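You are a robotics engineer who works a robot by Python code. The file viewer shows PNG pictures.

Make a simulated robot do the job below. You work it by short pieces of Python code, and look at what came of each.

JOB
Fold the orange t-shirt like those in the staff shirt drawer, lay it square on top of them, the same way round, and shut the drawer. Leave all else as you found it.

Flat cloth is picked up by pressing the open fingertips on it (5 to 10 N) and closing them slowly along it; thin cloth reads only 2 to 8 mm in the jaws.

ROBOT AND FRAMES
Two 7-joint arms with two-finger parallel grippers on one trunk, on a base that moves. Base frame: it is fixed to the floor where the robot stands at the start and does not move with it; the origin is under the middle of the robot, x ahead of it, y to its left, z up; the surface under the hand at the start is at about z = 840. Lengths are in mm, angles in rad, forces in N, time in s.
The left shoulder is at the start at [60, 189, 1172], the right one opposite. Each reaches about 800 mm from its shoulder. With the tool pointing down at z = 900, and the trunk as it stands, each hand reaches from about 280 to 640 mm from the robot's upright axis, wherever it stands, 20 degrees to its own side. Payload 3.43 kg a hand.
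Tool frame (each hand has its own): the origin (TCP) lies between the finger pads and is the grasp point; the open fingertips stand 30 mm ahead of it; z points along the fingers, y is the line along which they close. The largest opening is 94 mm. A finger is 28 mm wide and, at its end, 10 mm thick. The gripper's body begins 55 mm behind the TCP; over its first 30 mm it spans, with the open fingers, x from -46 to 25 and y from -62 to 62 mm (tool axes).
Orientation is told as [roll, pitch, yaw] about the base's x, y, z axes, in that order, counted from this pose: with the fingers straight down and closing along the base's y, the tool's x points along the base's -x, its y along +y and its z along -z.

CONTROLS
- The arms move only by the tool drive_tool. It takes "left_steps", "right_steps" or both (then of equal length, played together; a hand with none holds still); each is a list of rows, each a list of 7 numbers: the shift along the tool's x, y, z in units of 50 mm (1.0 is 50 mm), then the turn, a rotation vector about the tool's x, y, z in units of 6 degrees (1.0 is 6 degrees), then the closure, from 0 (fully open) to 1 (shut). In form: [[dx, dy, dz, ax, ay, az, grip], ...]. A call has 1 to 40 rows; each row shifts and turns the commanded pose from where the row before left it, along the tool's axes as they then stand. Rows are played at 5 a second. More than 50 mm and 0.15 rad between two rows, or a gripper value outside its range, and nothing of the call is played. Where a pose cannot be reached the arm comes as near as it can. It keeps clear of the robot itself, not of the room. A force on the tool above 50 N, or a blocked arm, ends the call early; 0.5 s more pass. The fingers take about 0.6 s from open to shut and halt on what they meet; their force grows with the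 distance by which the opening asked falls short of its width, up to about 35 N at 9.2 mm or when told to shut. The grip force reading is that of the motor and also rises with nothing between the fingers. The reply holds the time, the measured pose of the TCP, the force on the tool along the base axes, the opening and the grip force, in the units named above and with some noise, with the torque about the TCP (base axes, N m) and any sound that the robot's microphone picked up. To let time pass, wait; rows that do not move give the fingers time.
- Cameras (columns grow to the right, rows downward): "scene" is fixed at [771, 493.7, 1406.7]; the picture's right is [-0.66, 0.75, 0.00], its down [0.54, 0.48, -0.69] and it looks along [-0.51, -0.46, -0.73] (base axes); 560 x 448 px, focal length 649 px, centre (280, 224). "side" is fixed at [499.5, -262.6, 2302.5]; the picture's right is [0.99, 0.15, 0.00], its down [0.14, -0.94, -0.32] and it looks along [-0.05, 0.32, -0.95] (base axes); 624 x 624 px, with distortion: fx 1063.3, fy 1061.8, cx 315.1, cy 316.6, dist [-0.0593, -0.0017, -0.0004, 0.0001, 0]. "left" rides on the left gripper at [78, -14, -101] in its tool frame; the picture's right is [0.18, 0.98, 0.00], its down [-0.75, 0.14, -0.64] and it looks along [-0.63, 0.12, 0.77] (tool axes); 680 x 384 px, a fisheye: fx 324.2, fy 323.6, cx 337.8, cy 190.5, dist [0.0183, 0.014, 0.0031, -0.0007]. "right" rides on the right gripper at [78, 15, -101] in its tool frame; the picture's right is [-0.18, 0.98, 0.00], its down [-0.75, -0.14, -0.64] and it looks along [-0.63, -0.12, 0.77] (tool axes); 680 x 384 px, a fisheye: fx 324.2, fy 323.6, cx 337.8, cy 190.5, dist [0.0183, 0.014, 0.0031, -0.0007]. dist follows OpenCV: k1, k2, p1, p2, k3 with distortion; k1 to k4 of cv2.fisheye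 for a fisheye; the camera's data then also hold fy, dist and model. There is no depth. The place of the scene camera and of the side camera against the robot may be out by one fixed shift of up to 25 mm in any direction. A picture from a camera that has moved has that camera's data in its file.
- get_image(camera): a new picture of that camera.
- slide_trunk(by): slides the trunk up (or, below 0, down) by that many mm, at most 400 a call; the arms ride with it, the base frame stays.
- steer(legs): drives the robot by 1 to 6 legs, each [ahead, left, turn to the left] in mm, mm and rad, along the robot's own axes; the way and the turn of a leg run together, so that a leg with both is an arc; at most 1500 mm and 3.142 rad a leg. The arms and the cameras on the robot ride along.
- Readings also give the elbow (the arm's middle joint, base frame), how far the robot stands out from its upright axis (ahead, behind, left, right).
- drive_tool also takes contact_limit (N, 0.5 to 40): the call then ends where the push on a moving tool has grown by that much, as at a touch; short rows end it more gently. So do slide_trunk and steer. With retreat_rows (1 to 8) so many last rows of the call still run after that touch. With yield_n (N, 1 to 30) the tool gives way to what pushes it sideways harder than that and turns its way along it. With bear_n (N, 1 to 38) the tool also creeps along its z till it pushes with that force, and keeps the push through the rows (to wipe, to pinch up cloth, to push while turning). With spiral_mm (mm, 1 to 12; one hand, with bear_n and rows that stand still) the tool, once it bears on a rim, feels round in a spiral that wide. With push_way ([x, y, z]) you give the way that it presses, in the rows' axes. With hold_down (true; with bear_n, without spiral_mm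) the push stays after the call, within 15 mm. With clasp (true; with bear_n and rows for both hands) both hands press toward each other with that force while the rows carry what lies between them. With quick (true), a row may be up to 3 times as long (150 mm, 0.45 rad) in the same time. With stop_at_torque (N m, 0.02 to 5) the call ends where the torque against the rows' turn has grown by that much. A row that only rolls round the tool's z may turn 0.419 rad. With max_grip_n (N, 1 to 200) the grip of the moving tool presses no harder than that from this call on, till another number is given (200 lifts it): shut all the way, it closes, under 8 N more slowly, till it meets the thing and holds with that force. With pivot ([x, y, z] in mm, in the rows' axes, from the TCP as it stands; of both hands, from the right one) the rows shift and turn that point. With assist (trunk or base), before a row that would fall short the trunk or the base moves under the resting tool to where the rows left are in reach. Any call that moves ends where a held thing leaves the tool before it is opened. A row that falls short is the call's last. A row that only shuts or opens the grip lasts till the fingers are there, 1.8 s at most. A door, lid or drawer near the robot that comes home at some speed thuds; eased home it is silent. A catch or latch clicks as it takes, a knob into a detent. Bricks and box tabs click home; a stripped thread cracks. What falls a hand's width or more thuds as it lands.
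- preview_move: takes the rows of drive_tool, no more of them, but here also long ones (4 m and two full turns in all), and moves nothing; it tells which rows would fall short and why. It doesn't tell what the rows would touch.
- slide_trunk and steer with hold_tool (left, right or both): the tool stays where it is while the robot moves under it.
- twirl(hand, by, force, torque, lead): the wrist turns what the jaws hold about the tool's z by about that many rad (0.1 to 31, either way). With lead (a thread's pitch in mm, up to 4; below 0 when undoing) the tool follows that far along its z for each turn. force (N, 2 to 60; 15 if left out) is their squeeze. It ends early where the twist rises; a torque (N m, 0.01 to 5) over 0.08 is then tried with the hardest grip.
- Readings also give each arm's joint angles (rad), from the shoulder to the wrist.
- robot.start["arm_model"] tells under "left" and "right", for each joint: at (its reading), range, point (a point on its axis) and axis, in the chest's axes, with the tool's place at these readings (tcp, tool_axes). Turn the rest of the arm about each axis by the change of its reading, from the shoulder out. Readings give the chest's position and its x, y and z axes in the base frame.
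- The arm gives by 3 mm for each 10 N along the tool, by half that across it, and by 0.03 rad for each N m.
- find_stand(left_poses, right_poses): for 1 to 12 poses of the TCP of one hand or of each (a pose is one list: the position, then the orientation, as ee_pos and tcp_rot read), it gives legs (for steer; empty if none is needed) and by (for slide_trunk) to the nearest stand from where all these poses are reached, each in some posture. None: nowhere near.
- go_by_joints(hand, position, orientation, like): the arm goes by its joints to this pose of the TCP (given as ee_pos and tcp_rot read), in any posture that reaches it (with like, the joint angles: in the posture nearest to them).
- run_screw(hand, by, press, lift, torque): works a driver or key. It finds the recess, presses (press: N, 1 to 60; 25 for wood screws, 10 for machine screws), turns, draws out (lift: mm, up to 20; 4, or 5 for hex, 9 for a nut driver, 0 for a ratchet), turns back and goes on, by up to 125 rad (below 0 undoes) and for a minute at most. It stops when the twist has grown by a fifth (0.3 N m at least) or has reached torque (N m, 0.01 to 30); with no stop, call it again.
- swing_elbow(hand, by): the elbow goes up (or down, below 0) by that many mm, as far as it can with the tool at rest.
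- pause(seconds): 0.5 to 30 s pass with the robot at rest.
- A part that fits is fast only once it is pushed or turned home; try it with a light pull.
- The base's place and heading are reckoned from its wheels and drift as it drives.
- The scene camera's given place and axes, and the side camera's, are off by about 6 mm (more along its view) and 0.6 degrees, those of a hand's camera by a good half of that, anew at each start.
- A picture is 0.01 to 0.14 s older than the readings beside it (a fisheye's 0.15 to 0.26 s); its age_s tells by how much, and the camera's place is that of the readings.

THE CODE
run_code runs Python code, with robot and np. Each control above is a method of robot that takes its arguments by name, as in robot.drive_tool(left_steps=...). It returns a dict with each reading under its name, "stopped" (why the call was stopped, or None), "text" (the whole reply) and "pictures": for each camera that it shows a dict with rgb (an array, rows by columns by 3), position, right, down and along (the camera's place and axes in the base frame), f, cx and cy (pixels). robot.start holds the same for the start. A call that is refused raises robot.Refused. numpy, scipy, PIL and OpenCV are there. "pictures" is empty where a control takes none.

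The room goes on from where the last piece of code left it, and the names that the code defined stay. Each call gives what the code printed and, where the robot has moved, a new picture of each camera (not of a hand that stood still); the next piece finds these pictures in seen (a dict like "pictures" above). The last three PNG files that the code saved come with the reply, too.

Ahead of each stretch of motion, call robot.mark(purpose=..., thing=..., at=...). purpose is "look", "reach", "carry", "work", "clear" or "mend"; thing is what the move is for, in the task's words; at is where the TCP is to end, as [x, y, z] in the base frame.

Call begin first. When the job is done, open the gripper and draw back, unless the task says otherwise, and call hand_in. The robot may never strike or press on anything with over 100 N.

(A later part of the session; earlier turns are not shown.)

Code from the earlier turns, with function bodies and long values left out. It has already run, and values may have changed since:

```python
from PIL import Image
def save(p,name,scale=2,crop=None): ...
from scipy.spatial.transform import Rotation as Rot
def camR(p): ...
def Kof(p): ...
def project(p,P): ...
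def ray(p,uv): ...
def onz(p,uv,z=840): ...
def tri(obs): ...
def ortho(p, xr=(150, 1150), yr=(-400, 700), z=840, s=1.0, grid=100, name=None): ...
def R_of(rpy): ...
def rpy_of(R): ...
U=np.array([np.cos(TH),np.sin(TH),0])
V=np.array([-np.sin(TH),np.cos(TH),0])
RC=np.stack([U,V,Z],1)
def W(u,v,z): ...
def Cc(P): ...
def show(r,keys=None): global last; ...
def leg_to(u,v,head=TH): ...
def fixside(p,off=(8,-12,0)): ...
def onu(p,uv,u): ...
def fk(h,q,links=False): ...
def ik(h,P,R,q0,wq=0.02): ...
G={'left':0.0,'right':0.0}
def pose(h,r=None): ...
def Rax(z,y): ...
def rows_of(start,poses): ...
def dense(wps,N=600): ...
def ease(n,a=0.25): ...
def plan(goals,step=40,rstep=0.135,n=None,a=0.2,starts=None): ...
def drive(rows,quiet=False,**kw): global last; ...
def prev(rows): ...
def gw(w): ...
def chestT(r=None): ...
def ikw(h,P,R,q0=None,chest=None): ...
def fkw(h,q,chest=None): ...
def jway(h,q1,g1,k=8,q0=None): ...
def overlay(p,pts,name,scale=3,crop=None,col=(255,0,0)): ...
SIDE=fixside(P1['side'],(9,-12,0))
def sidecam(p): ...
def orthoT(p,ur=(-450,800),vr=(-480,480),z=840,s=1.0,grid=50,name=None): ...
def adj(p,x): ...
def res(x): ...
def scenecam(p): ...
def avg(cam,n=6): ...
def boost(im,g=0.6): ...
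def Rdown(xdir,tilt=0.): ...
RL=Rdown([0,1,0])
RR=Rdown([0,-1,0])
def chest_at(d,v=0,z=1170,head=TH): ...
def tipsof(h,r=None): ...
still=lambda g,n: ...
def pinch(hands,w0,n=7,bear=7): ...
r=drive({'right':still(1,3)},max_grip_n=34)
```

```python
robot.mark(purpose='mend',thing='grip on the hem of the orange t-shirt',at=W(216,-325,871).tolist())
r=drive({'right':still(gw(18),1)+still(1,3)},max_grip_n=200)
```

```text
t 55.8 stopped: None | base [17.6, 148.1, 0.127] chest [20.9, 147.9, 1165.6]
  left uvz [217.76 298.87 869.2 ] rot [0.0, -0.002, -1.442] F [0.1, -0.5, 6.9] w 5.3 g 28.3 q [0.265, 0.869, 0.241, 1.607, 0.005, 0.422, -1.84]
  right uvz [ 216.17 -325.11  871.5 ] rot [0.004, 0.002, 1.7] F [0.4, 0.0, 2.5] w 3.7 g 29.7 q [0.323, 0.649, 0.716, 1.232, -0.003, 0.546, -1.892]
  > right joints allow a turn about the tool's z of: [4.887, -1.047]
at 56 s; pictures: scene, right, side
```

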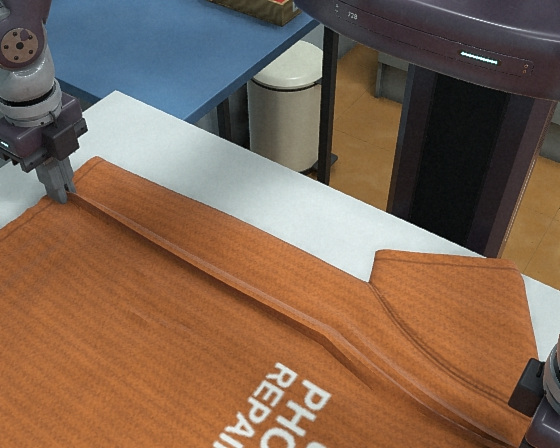

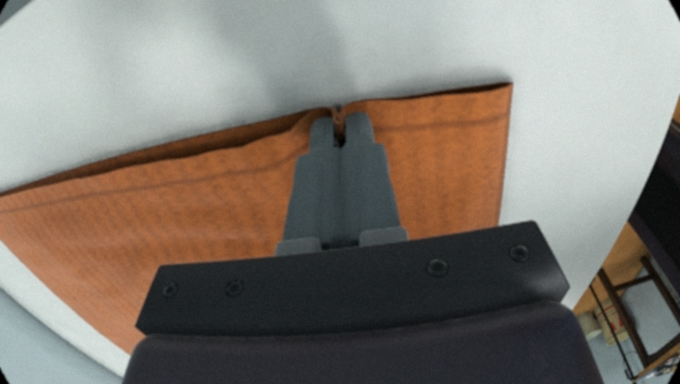

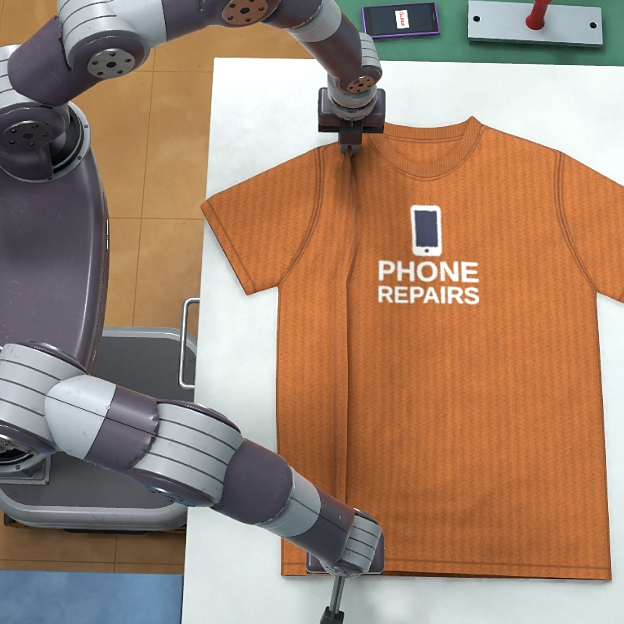

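```python
def both(u,z,t=0.,vl=299,vr=-325,g=1.0,ul=None):
    return (W(u if ul is None else ul,vl,z),Rdown([0,1,0],t),g),(W(u,vr,z),Rdown([0,-1,0],t),g)
def plan2(pairs,**kw): return plan({'left':[p[0] for p in pairs],'right':[p[1] for p in pairs]},**kw)
rows=plan2([both(232,915,0.03,302,-328),both(320,1140,0.33,304,-330)],step=24,a=0.3)
print(len(rows['left'])); pv=prev(rows)
if 'every row' in pv['text']:
    robot.mark(purpose='work',thing='orange t-shirt, fold the near side under',at=W(320,-330,1140).tolist())
    r=drive(rows)
```

```text
16
every row is in reach
t 59.5 stopped: None | base [17.6, 148.1, 0.127] chest [21.6, 148.3, 1165.2]
  left uvz [ 319.22  303.66 1137.4 ] rot [0.326, -0.003, -1.442] F [0.1, -1.6, -1.0] w 5.1 g 28.0 q [0.257, 0.553, 0.005, 1.454, 0.117, 0.815, -1.892]
  right uvz [ 318.6  -329.93 1137.1 ] rot [-0.333, -0.005, 1.698] F [0.3, 1.9, -0.7] w 3.7 g 29.4 q [0.312, 0.38, 0.426, 1.136, 0.136, 0.885, -1.951]
  > left joints allow a turn about the tool's z of: [1.047, -4.887]
  > right joints allow a turn about the tool's z of: [4.887, -1.047]
at 60 s; pictures: scene, right, left, side
```

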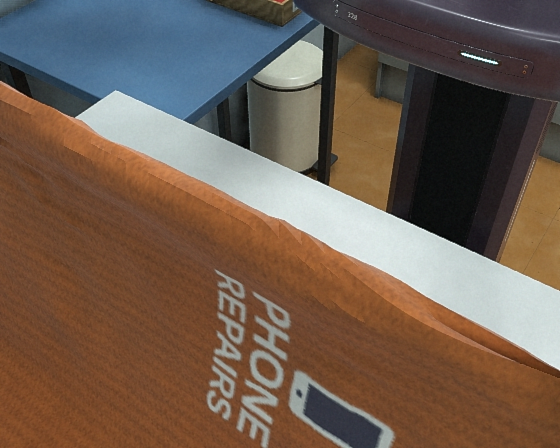

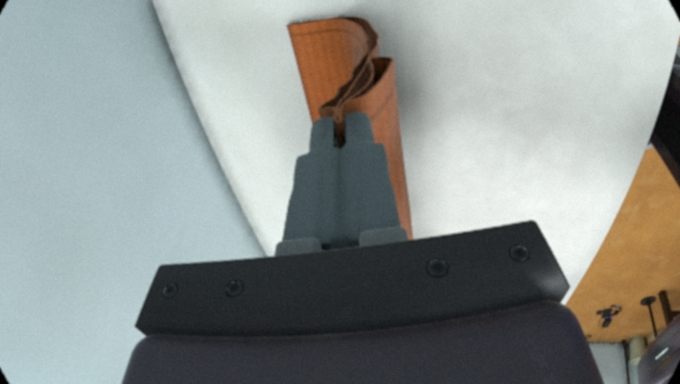

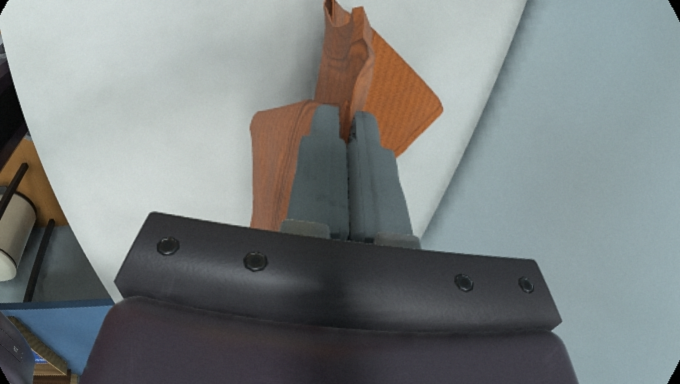

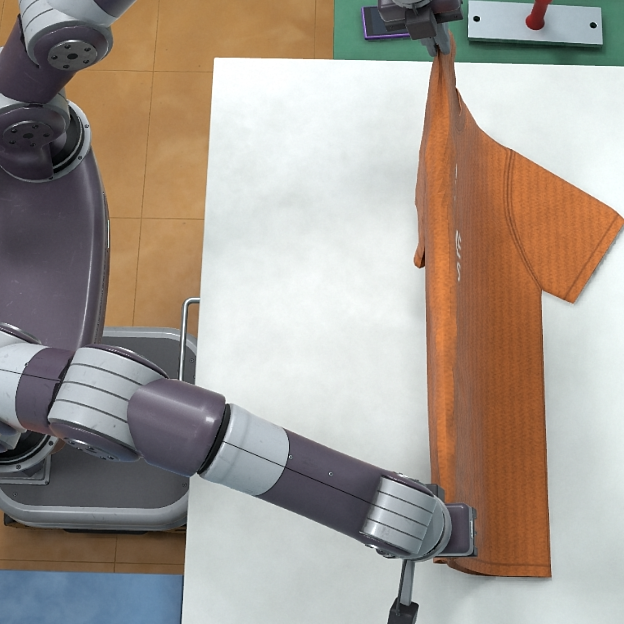

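```python
P6=dict(seen)
save(P6['side'],'a.png',5,(380,20,560,320))
save(P6['left'],'b.png',5,(220,0,460,240))
for z in (840,860,880,900,930): 
    Xp=onz(P6['left'],[(252,117)],z); print(z,Cc(Xp),project(SIDE,Xp-4*U-6*V))
```

```text
840 [[323.52 169.28 840.  ]] [[417.54 225.87]]
860 [[320.96 180.21 860.  ]] [[416.97 213.65]]
880 [[318.4  191.14 880.  ]] [[416.38 201.2 ]]
900 [[315.84 202.07 900.  ]] [[415.77 188.5 ]]
930 [[312.   218.47 930.  ]] [[414.84 168.99]]
at 60 s; pictures: a.png, b.png
```

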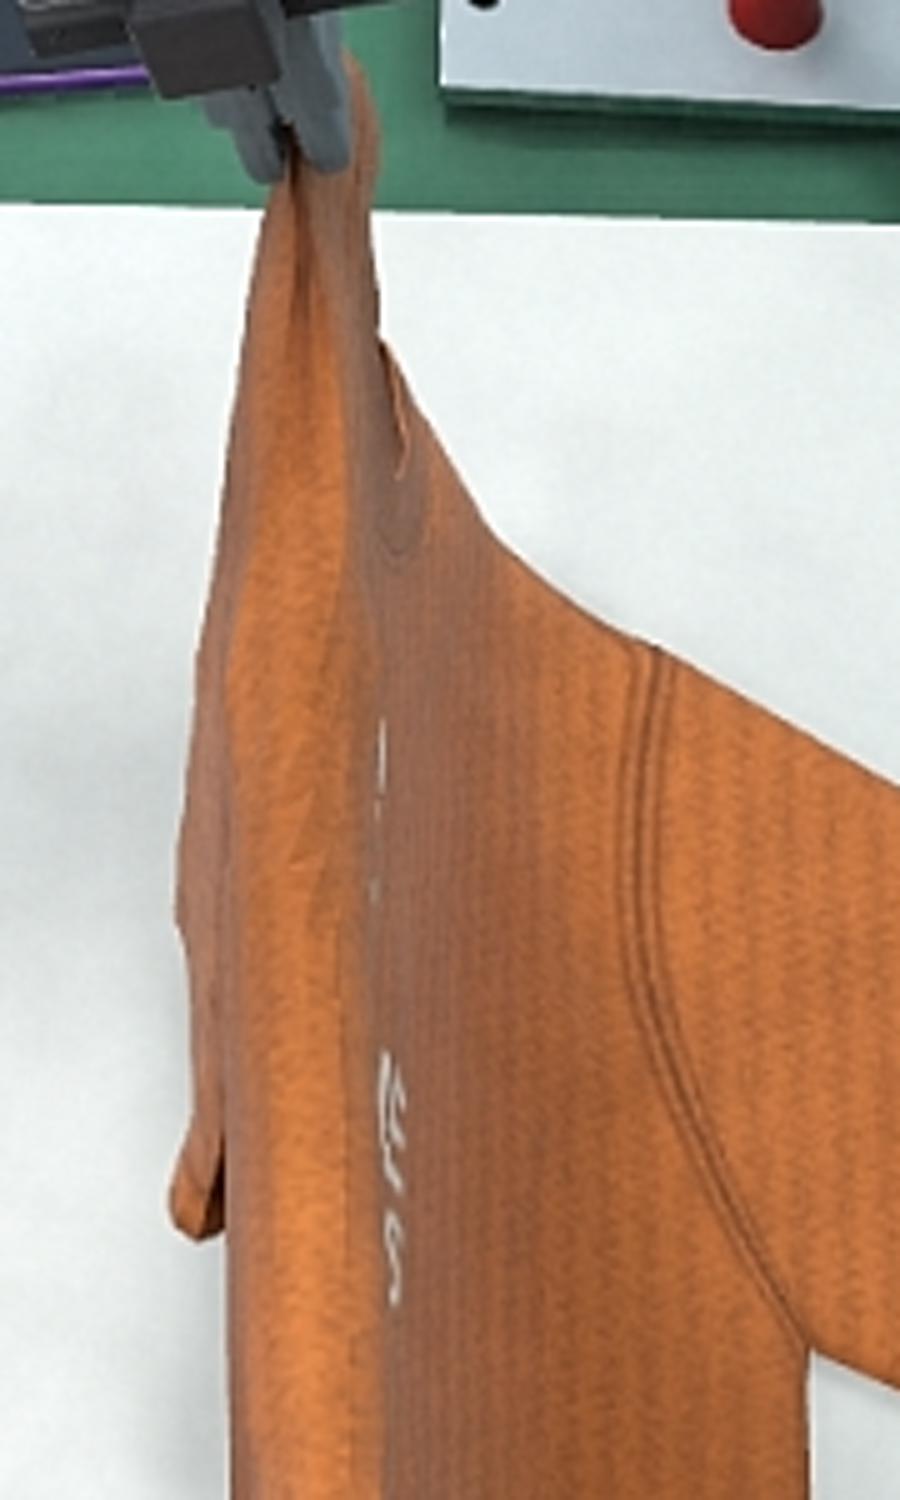

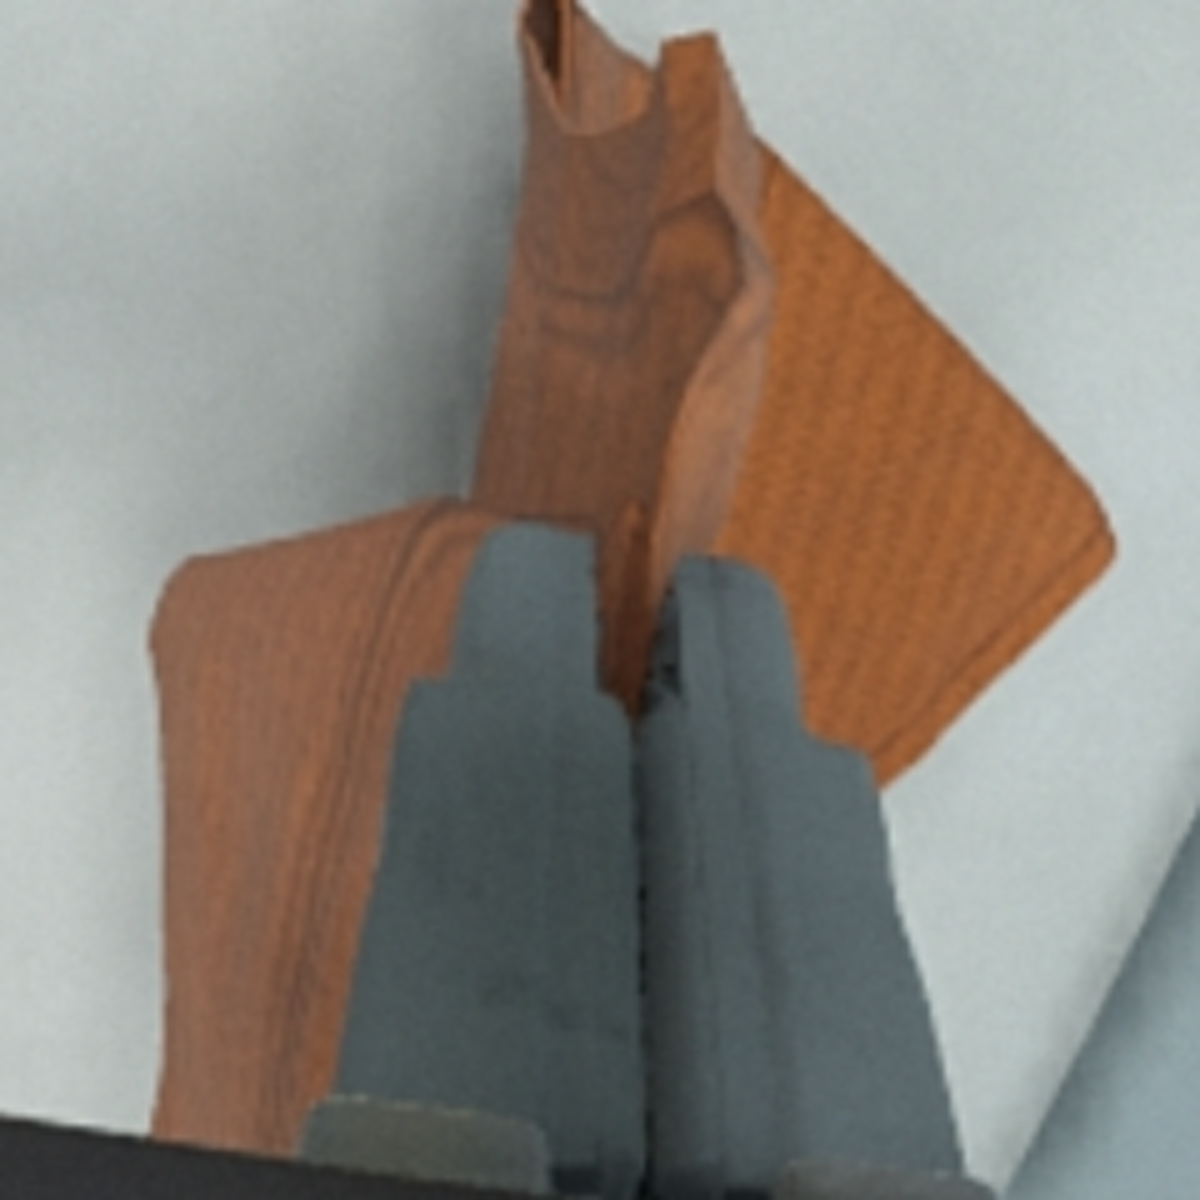

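```python
rows=plan2([both(296,1098,0.33,304,-330),both(90,925,0.35,303,-329),both(36,886,0.35,300,-326)],step=22,a=0.25)
print(len(rows['left'])); pv=prev(rows)
if 'every row' in pv['text']:
    robot.mark(purpose='work',thing='orange t-shirt, fold the near side under',at=W(36,-326,886).tolist())
    r=drive(rows)
```

```text
22
left hand would fall short: row 17, 18, 19, 20, 22 (row 17: joint 2, 7 at its end (1 is at the shoulder); short by 13.0 mm and 0.017 rad; another posture of the arm reaches the last pose; with assist the robot looks for a place from which the rows are in reach)
right hand would fall short: row 17, 18, 19, 20, 22 (row 17: joint 2, 7 at its end (1 is at the shoulder); short by 9.0 mm and 0.0 rad; another posture of the arm reaches the last pose; with assist the robot looks for a place from which the rows are in reach)
at 61 s; pictures: scene, side
```

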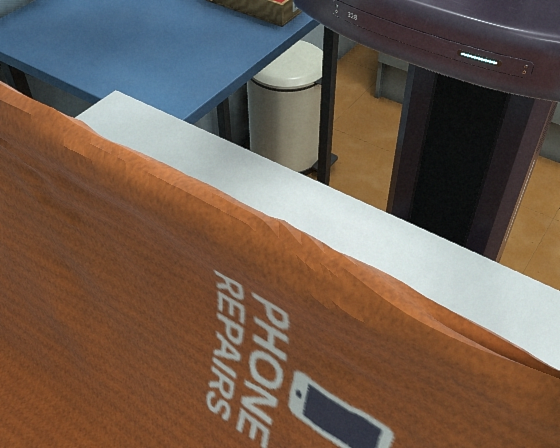

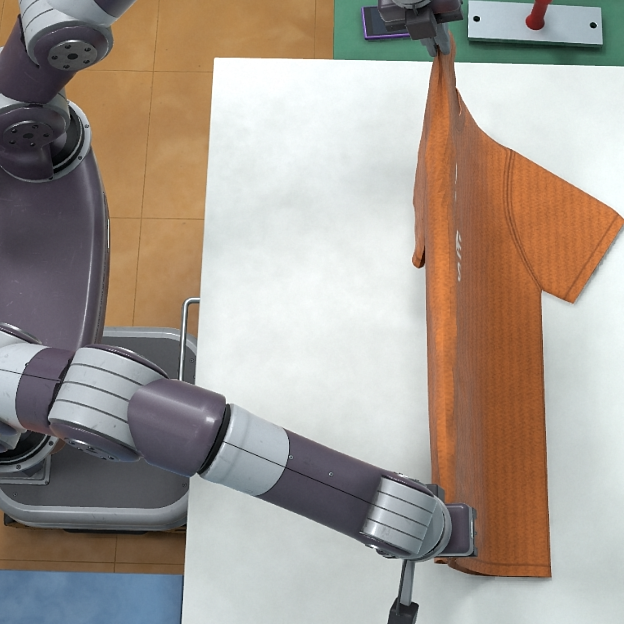

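```python
def Rrad(h,P,xdir,t):
    "tool down, leaning by t away from its shoulder (in the arm's plane)"
    c,A=chestT(); sh=c+A@np.array([59,188.5 if h=='left' else -189.5,0])
    d=(P-sh)@RC; d[2]=0; d/=np.linalg.norm(d)
    Rv=Rdown(xdir,0)
    ax=RC@np.cross([0,0,-1.],d)
    return Rot.from_rotvec(ax*t).as_matrix()@Rv
def both(u,z,t=0.,vl=299,vr=-325,g=1.0,ul=None):
    Pl=W(u if ul is None else ul,vl,z); Pr=W(u,vr,z)
    return (Pl,Rrad('left',Pl,[0,1,0],t),g),(Pr,Rrad('right',Pr,[0,-1,0],t),g)
wp=[both(296,1098,0.33,302,-328),both(200,1016,0.3,301,-326),both(90,925,0.3,300,-324),both(38,886,0.3,297,-321)]
for a,b in wp: print(Cc(a[0]+a[1][:,2]*22),Cc(b[0]+b[1][:,2]*22))
rows=plan2(wp,step=22,a=0.25)
print(len(rows['left'])); pv=prev(rows)
```

```text
[ 302.94  303.62 1077.19] [ 302.85 -329.96 1077.19]
[206.25 302.8  994.98] [ 206.13 -328.15  994.98]
[ 96.04 302.41 903.98] [  95.86 -326.82  903.98]
[ 43.87 299.8  864.98] [  43.63 -324.26  864.98]
22
every row is in reach
at 61 s; pictures: scene, side
```

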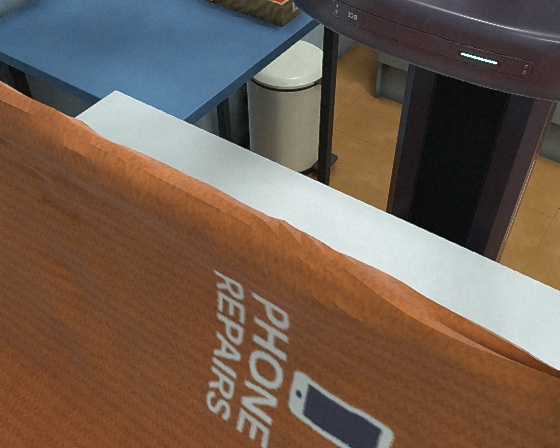

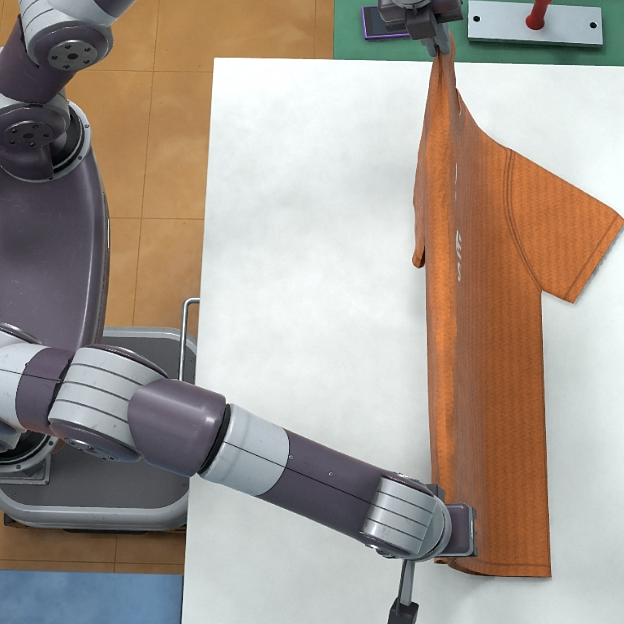

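```python
robot.mark(purpose='work',thing='orange t-shirt, fold the near side under',at=W(38,-321,886).tolist())
r=drive(rows)
```

```text
t 67.2 stopped: None | base [17.6, 148.1, 0.127] chest [20.4, 148.2, 1173.7]
  left uvz [ 39.3  298.32 883.7 ] rot [0.276, 0.136, -1.422] F [0.5, -1.0, 0.2] w 5.1 g 27.8 q [0.436, 0.407, 0.757, 2.217, 0.017, -0.548, -2.023]
  right uvz [  37.35 -322.28  885.9 ] rot [-0.265, 0.15, 1.684] F [0.1, 0.9, -0.3] w 3.7 g 29.7 q [0.536, 0.068, 1.161, 1.927, -0.017, -0.319, -2.094]
  > left joints allow a turn about the tool's z of: [1.047, -5.061]
  > right joints allow a turn about the tool's z of: [5.061, -0.873]
at 67 s; pictures: scene, right, left, side
```

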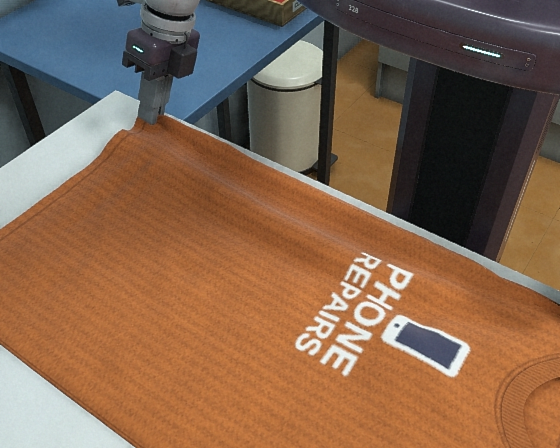

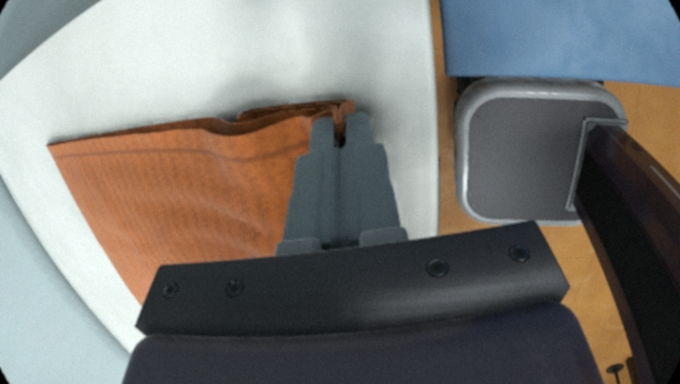

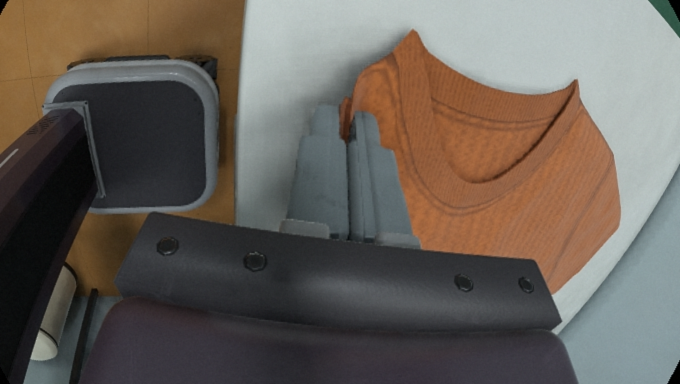

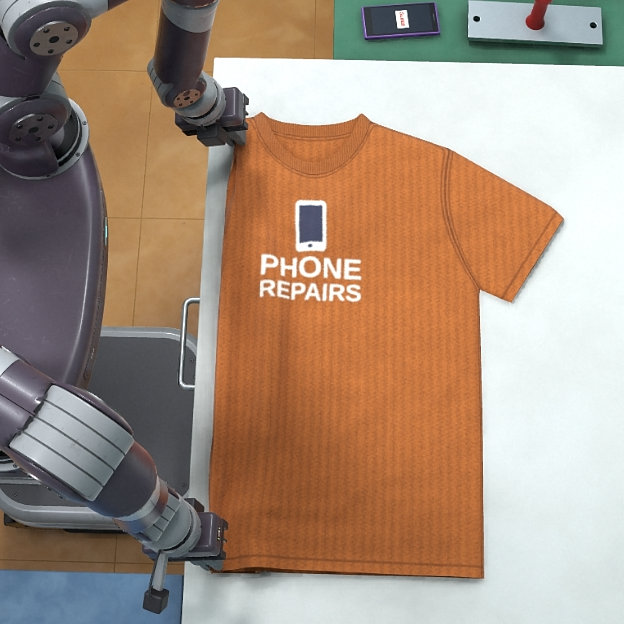

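```python
def seq(*parts):
    out={}
    for p in parts:
        for h,w in p.items(): out.setdefault(h,[]).extend(w)
    return out
op={'left':still(gw(40),1),'right':still(gw(40),1)}
G.update(left=gw(40),right=gw(40))
wp=[both(36,925,0.27,298,-322,gw(46)),both(150,945,0.15,299,-324,gw(56)),both(300,920,0.0,299,-325,gw(56))]
rows=seq(op,plan2(wp,step=36))
pv=prev(rows)
if 'every row' in pv['text']:
    robot.mark(purpose='reach',thing='orange t-shirt, far fold line at shoulder and hem',at=W(300,-325,872).tolist())
    r=drive(rows)
```

```text
every row is in reach
t 73.3 stopped: None | base [17.6, 148.1, 0.127] chest [22.3, 148.3, 1177.2]
  left uvz [300.74 298.8  921.4 ] rot [-0.002, -0.007, -1.44] F [-0.2, 0.0, 0.2] w 56.1 g 0.1 q [0.223, 0.977, 0.164, 1.243, 0.01, 0.757, -1.799]
  right uvz [ 299.96 -326.    918.1 ] rot [0.0, 0.006, 1.693] F [-0.4, 0.5, 0.4] w 55.7 g 0.0 q [0.272, 0.916, 0.358, 1.063, -0.005, 0.801, -1.834]
  > left joints allow a turn about the tool's z of: [1.222, -4.712]
  > right joints allow a turn about the tool's z of: [4.712, -1.047]
at 73 s; pictures: scene, right, left, side
```

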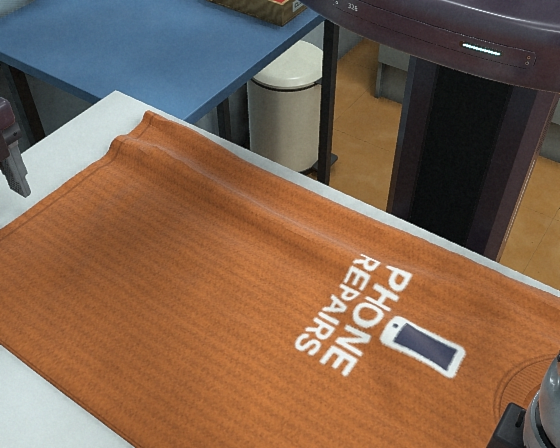

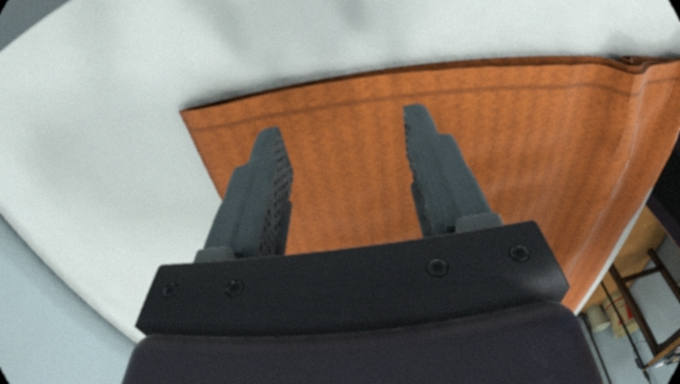

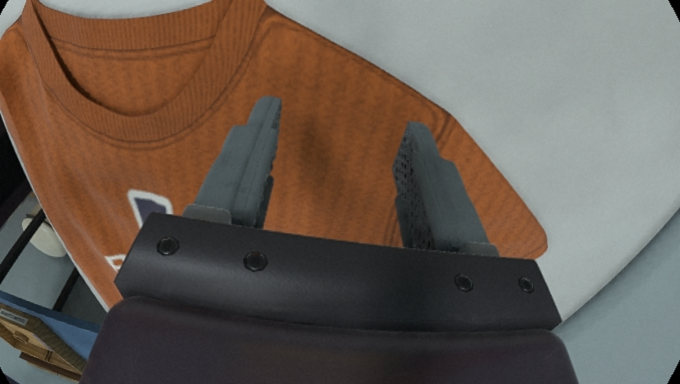

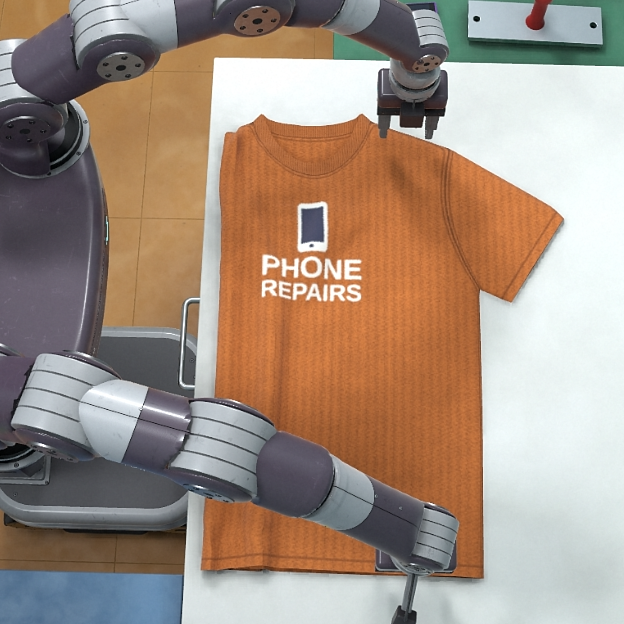

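```python
P7=dict(seen)
orthoT(sidecam(P7['side']),(-50,600),(-400,400),z=845,s=1.6,name='a.png')
a=orthoT(P7['left'],(0,560),(150,420),z=838,s=2.2)
b=orthoT(P7['right'],(0,560),(-430,-160),z=841,s=2.2)
Image.fromarray(np.vstack([a,b])).save('b.png')
save(P7['right'],'c.png',8,(540,30,680,130))
```

```text
at 73 s; pictures: a.png, b.png, c.png
```

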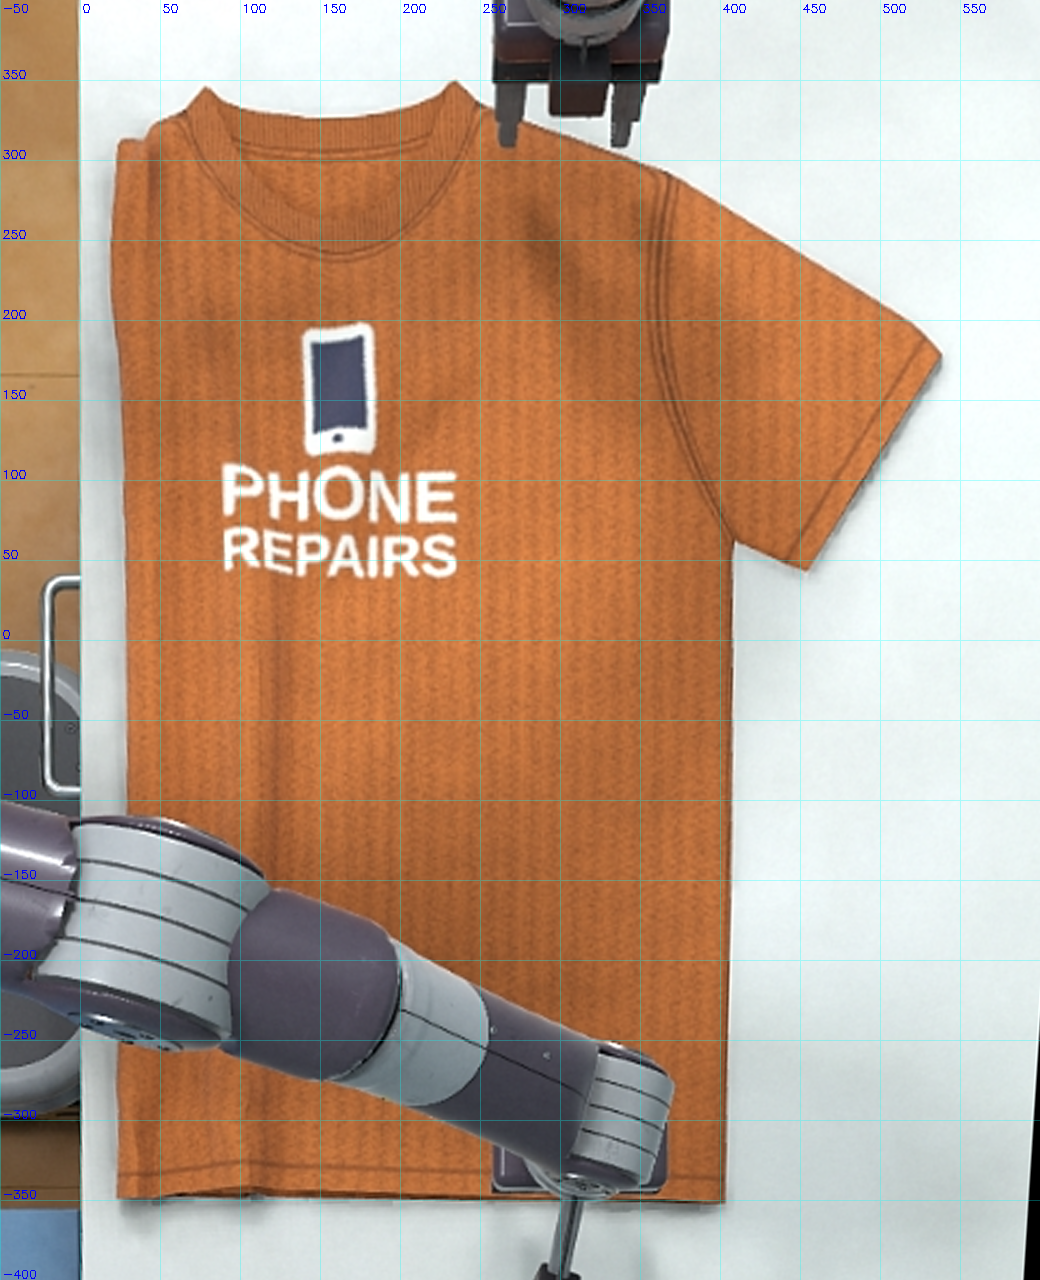

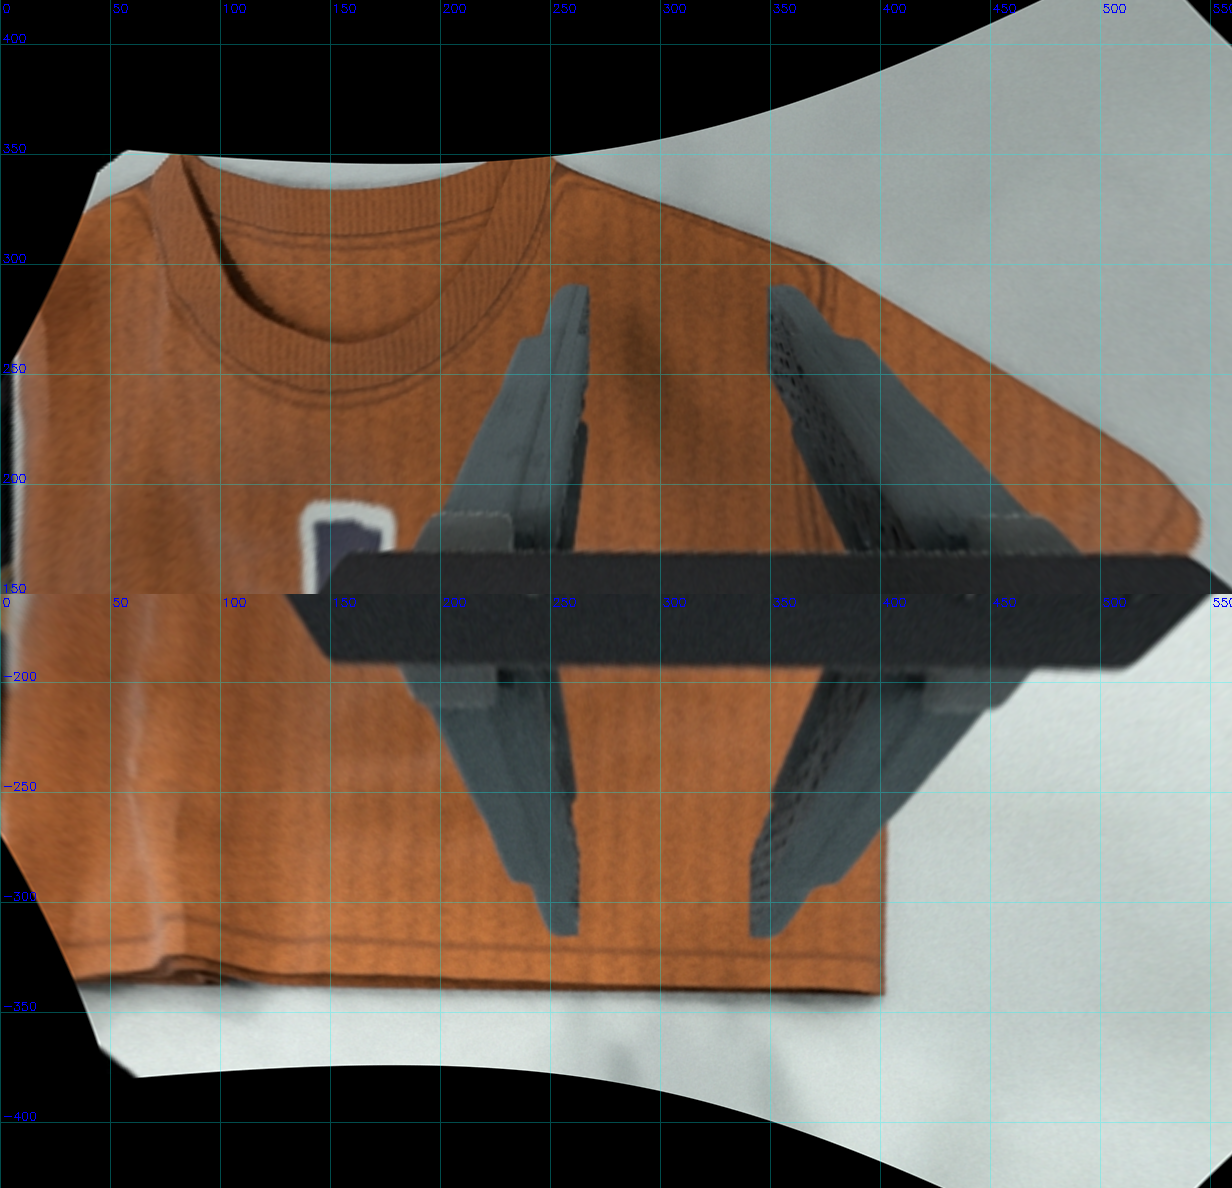

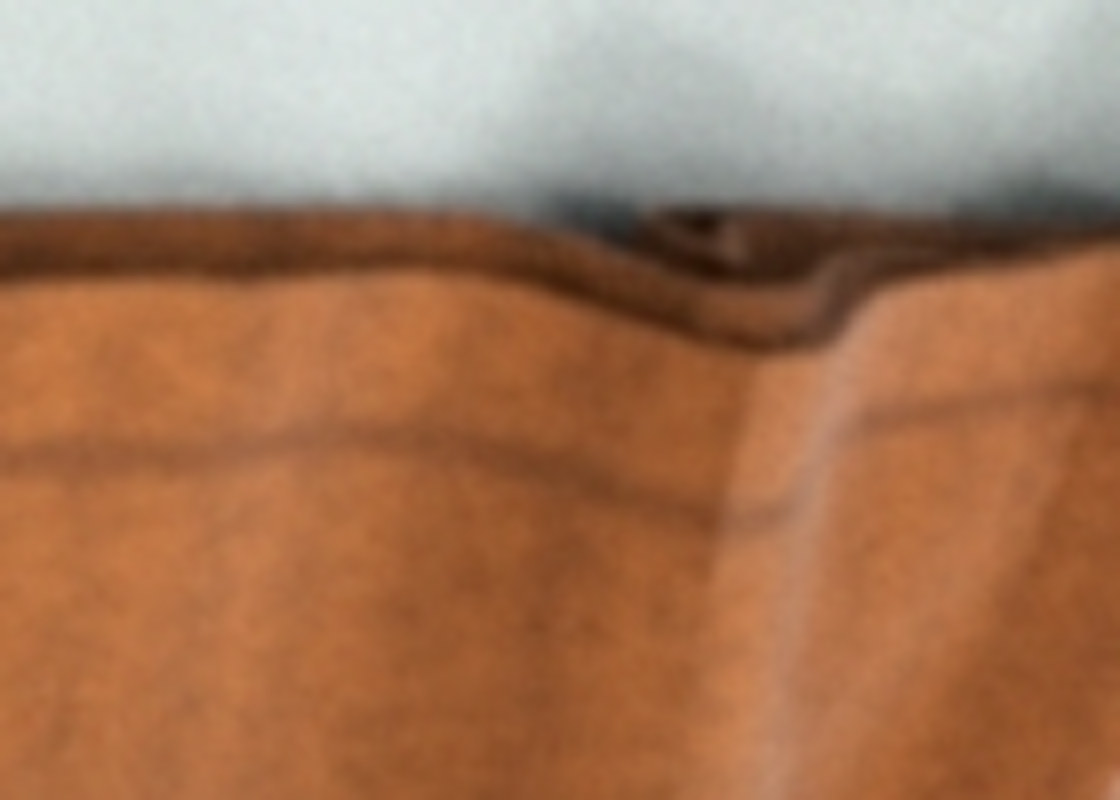

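```python
robot.mark(purpose='reach',thing='orange t-shirt, far fold line at shoulder and hem',at=W(301,-323,872).tolist())
r=drive(plan({'left':[(W(303,299,878),RL,gw(56))],'right':[(W(301,-323,879),RR,gw(56))]},step=18),quiet=True)
r=drive({'left':still(gw(56),4),'right':still(gw(56),4)},bear_n=7)
def pinch2(shifts,w0=56,bear=7,wl=16,n=8):
    "close from w0; shifts: hand -> table-axes direction in which the hand follows (so that one finger stays put), or None"
    ws=np.linspace(w0,wl,n+1); rows={}
    for h,d in shifts.items():
        R=pose(h)[1]; dv=np.zeros(3) if d is None else R.T@(RC@np.array(d,float)); dv[2]=0
        rows[h]=[[*map(float,dv*(ws[i]-ws[i+1])/2/50),0,0,0,float(gw(ws[i+1]))] for i in range(n)]
        rows[h]+=[[*map(float,dv*(wl-4)/4/50),0,0,0,float(gw(wl))],[*map(float,dv*(wl-4)/4/50),0,0,0,1.0]]+still(1,3)
    return drive(rows,bear_n=bear)
if not r['stopped']:
    robot.mark(purpose='work',thing='orange t-shirt, fold the far side under',at=W(275,-323,871).tolist())
    r=pinch2({'left':[-1,0,0],'right':[-1,0,0]})
```

```text
t 75.7 stopped: None | base [17.6, 148.1, 0.127] chest [21.3, 148.4, 1177.5]
  left uvz [302.4  299.18 869.  ] rot [0.0, 0.005, -1.44] F [0.1, 0.7, 3.1] w 56.1 g 0.1 q [0.218, 1.101, 0.182, 1.164, -0.007, 0.689, -1.782]
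  right uvz [ 300.74 -323.07  871.1 ] rot [0.004, -0.002, 1.702] F [0.5, -0.1, 5.7] w 55.7 g 0.1 q [0.267, 1.037, 0.361, 0.993, 0.0, 0.752, -1.841]
  > left joints allow a turn about the tool's z of: [1.222, -4.712]
  > right joints allow a turn about the tool's z of: [4.712, -1.047]
t 78.4 stopped: None | base [17.6, 148.1, 0.127] chest [21.1, 148.1, 1177.3]
  left uvz [277.64 299.57 868.8 ] rot [0.005, 0.002, -1.442] F [1.3, 0.0, 6.2] w 3.7 g 30.1 q [0.232, 1.014, 0.241, 1.285, 0.0, 0.595, -1.801]
  right uvz [ 276.31 -323.23  871.1 ] rot [-0.003, -0.007, 1.703] F [1.6, 0.3, 7.2] w 6.9 g 4.5 q [0.284, 0.937, 0.435, 1.108, 0.012, 0.66, -1.871]
  > left joints allow a turn about the tool's z of: [1.222, -4.712]
  > right joints allow a turn about the tool's z of: [4.712, -1.047]
at 78 s; pictures: scene, right, left, side
```

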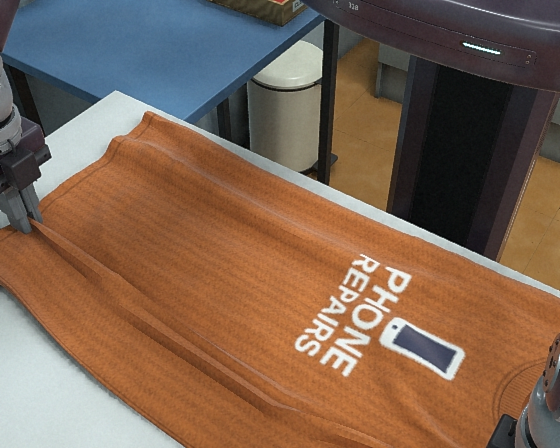

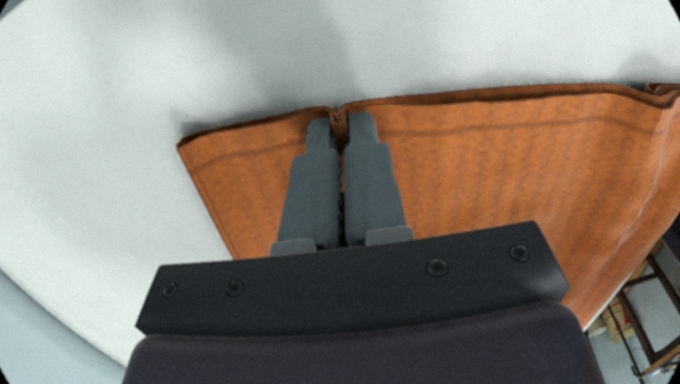

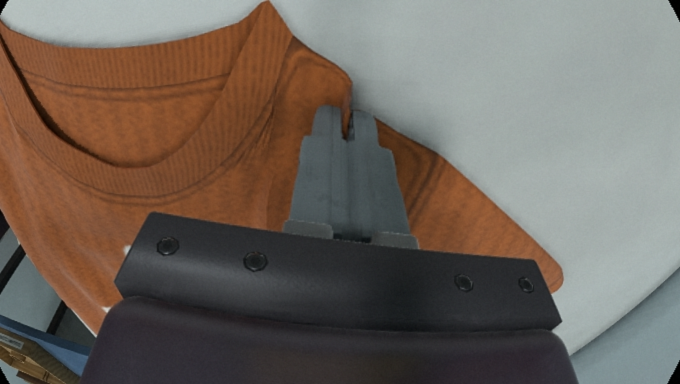

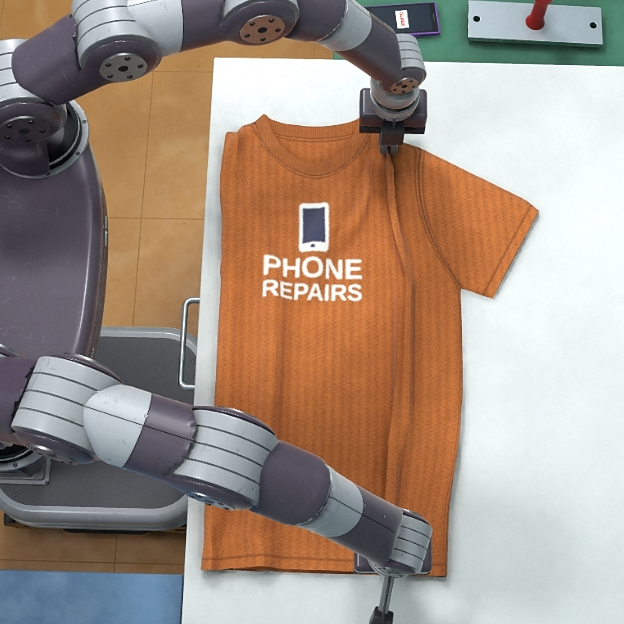

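```python
robot.mark(purpose='mend',thing='grip on the hem of the orange t-shirt',at=W(276,-323,871).tolist())
r=drive({'right':still(gw(14),1)+still(1,2)})
save(robot.get_image(camera='right')['pictures']['right'],'a.png',8,(270,70,420,170))
```

```text
t 85.2 stopped: None | base [17.6, 148.1, 0.127] chest [21.6, 148.0, 1177.3]
  left uvz [277.74 299.56 868.7 ] rot [0.005, 0.003, -1.442] F [1.2, 0.5, 6.8] w 3.7 g 29.9 q [0.232, 1.012, 0.241, 1.285, -0.002, 0.595, -1.801]
  right uvz [ 275.79 -323.37  871.8 ] rot [0.0, -0.007, 1.704] F [0.9, 0.3, 2.2] w 4.6 g 5.8 q [0.284, 0.934, 0.433, 1.11, 0.012, 0.663, -1.869]
  > right joints allow a turn about the tool's z of: [4.712, -1.047]
at 85 s; pictures: scene, side, a.png
```

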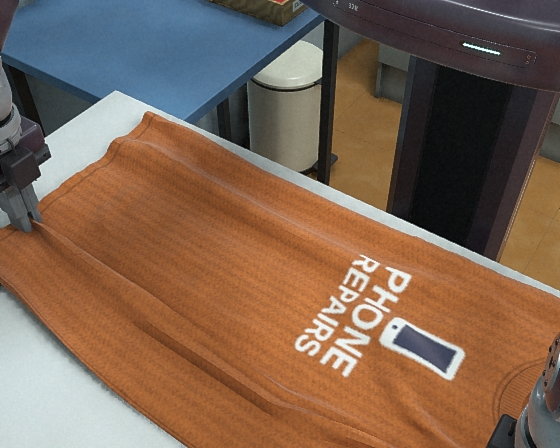

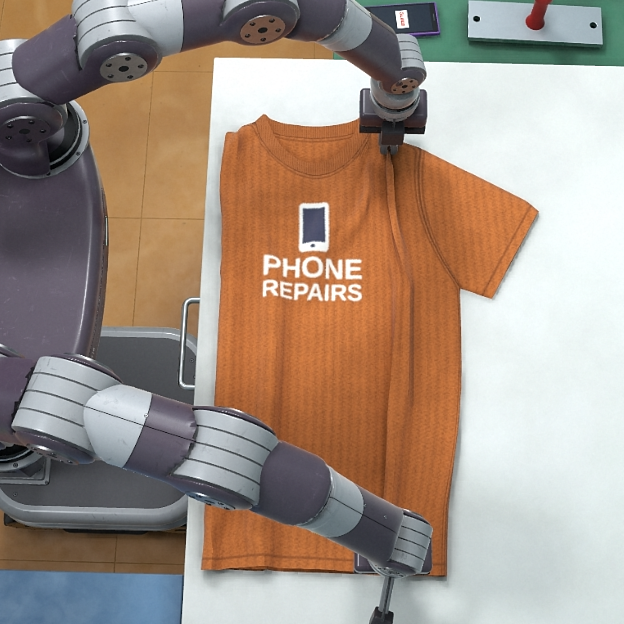

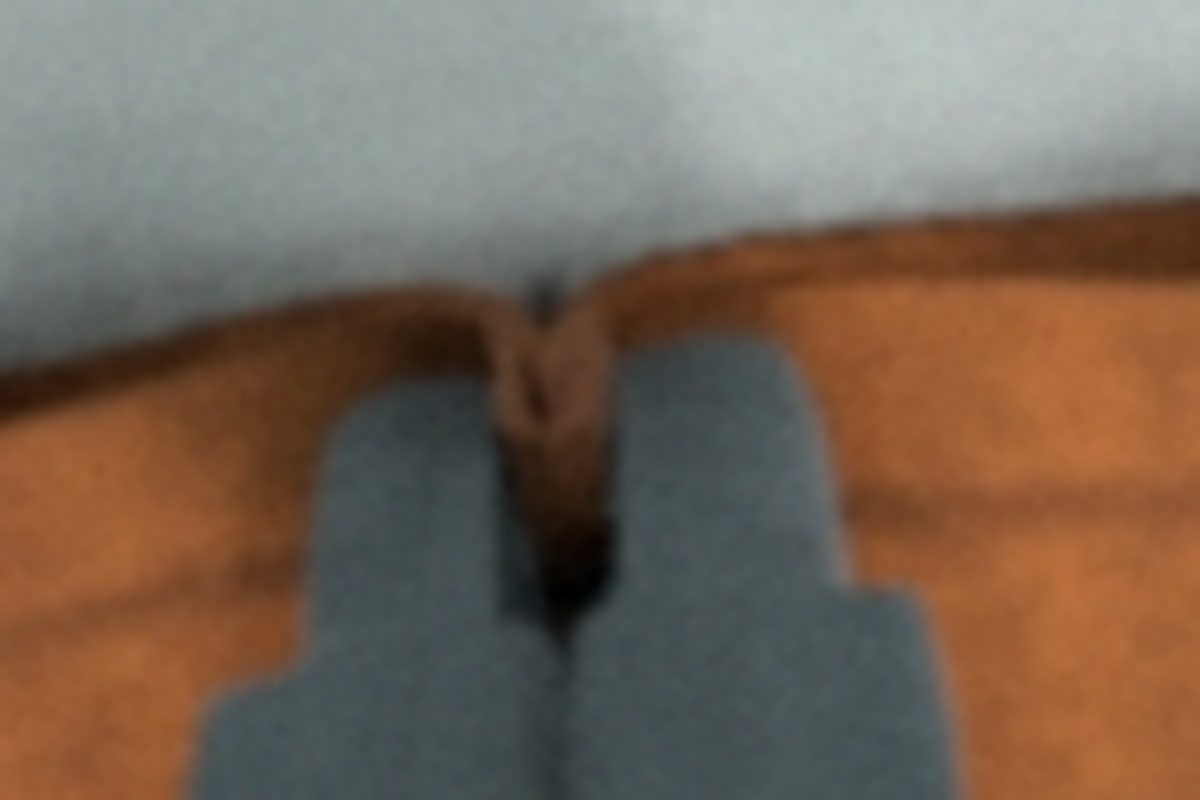

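```python
wp=[both(250,905,0.0,301,-325),both(140,1018,0.06,302,-326),both(32,1124,0.15,301,-325)]
rows=plan2(wp,step=26,a=0.3)
wp2=[both(36,1100,0.15,301,-325),both(150,992,0.05,302,-326),both(250,905,-0.08,303,-327),both(283,884,-0.12,301,-325)]
st={'left':wp[-1][0][:2],'right':wp[-1][1][:2]}
rows2=plan2(wp2,step=22,a=0.25,starts=st)
print(len(rows['left']),len(rows2['left'])); pv=prev(seq(rows,rows2))
if 'every row' in pv['text']:
    robot.mark(purpose='work',thing='orange t-shirt, fold the far side under',at=W(32,-325,1124).tolist())
    r=drive(rows)
```

```text
18 22
every row is in reach
t 89.3 stopped: None | base [17.6, 148.1, 0.127] chest [19.3, 148.0, 1177.4]
  left uvz [  30.8   300.43 1121.7 ] rot [0.133, 0.068, -1.44] F [0.4, -0.8, -0.8] w 3.5 g 29.9 q [0.466, -0.236, 0.255, 2.33, -0.002, 0.642, -2.037]
  right uvz [  30.89 -323.87 1120.7 ] rot [-0.124, 0.077, 1.697] F [0.2, 0.8, -0.8] w 4.6 g 5.2 q [0.546, -0.332, 0.478, 2.159, -0.003, 0.689, -2.117]
  > left joints allow a turn about the tool's z of: [0.873, -5.061]
  > right joints allow a turn about the tool's z of: [5.061, -0.873]
at 89 s; pictures: scene, right, left, side
```

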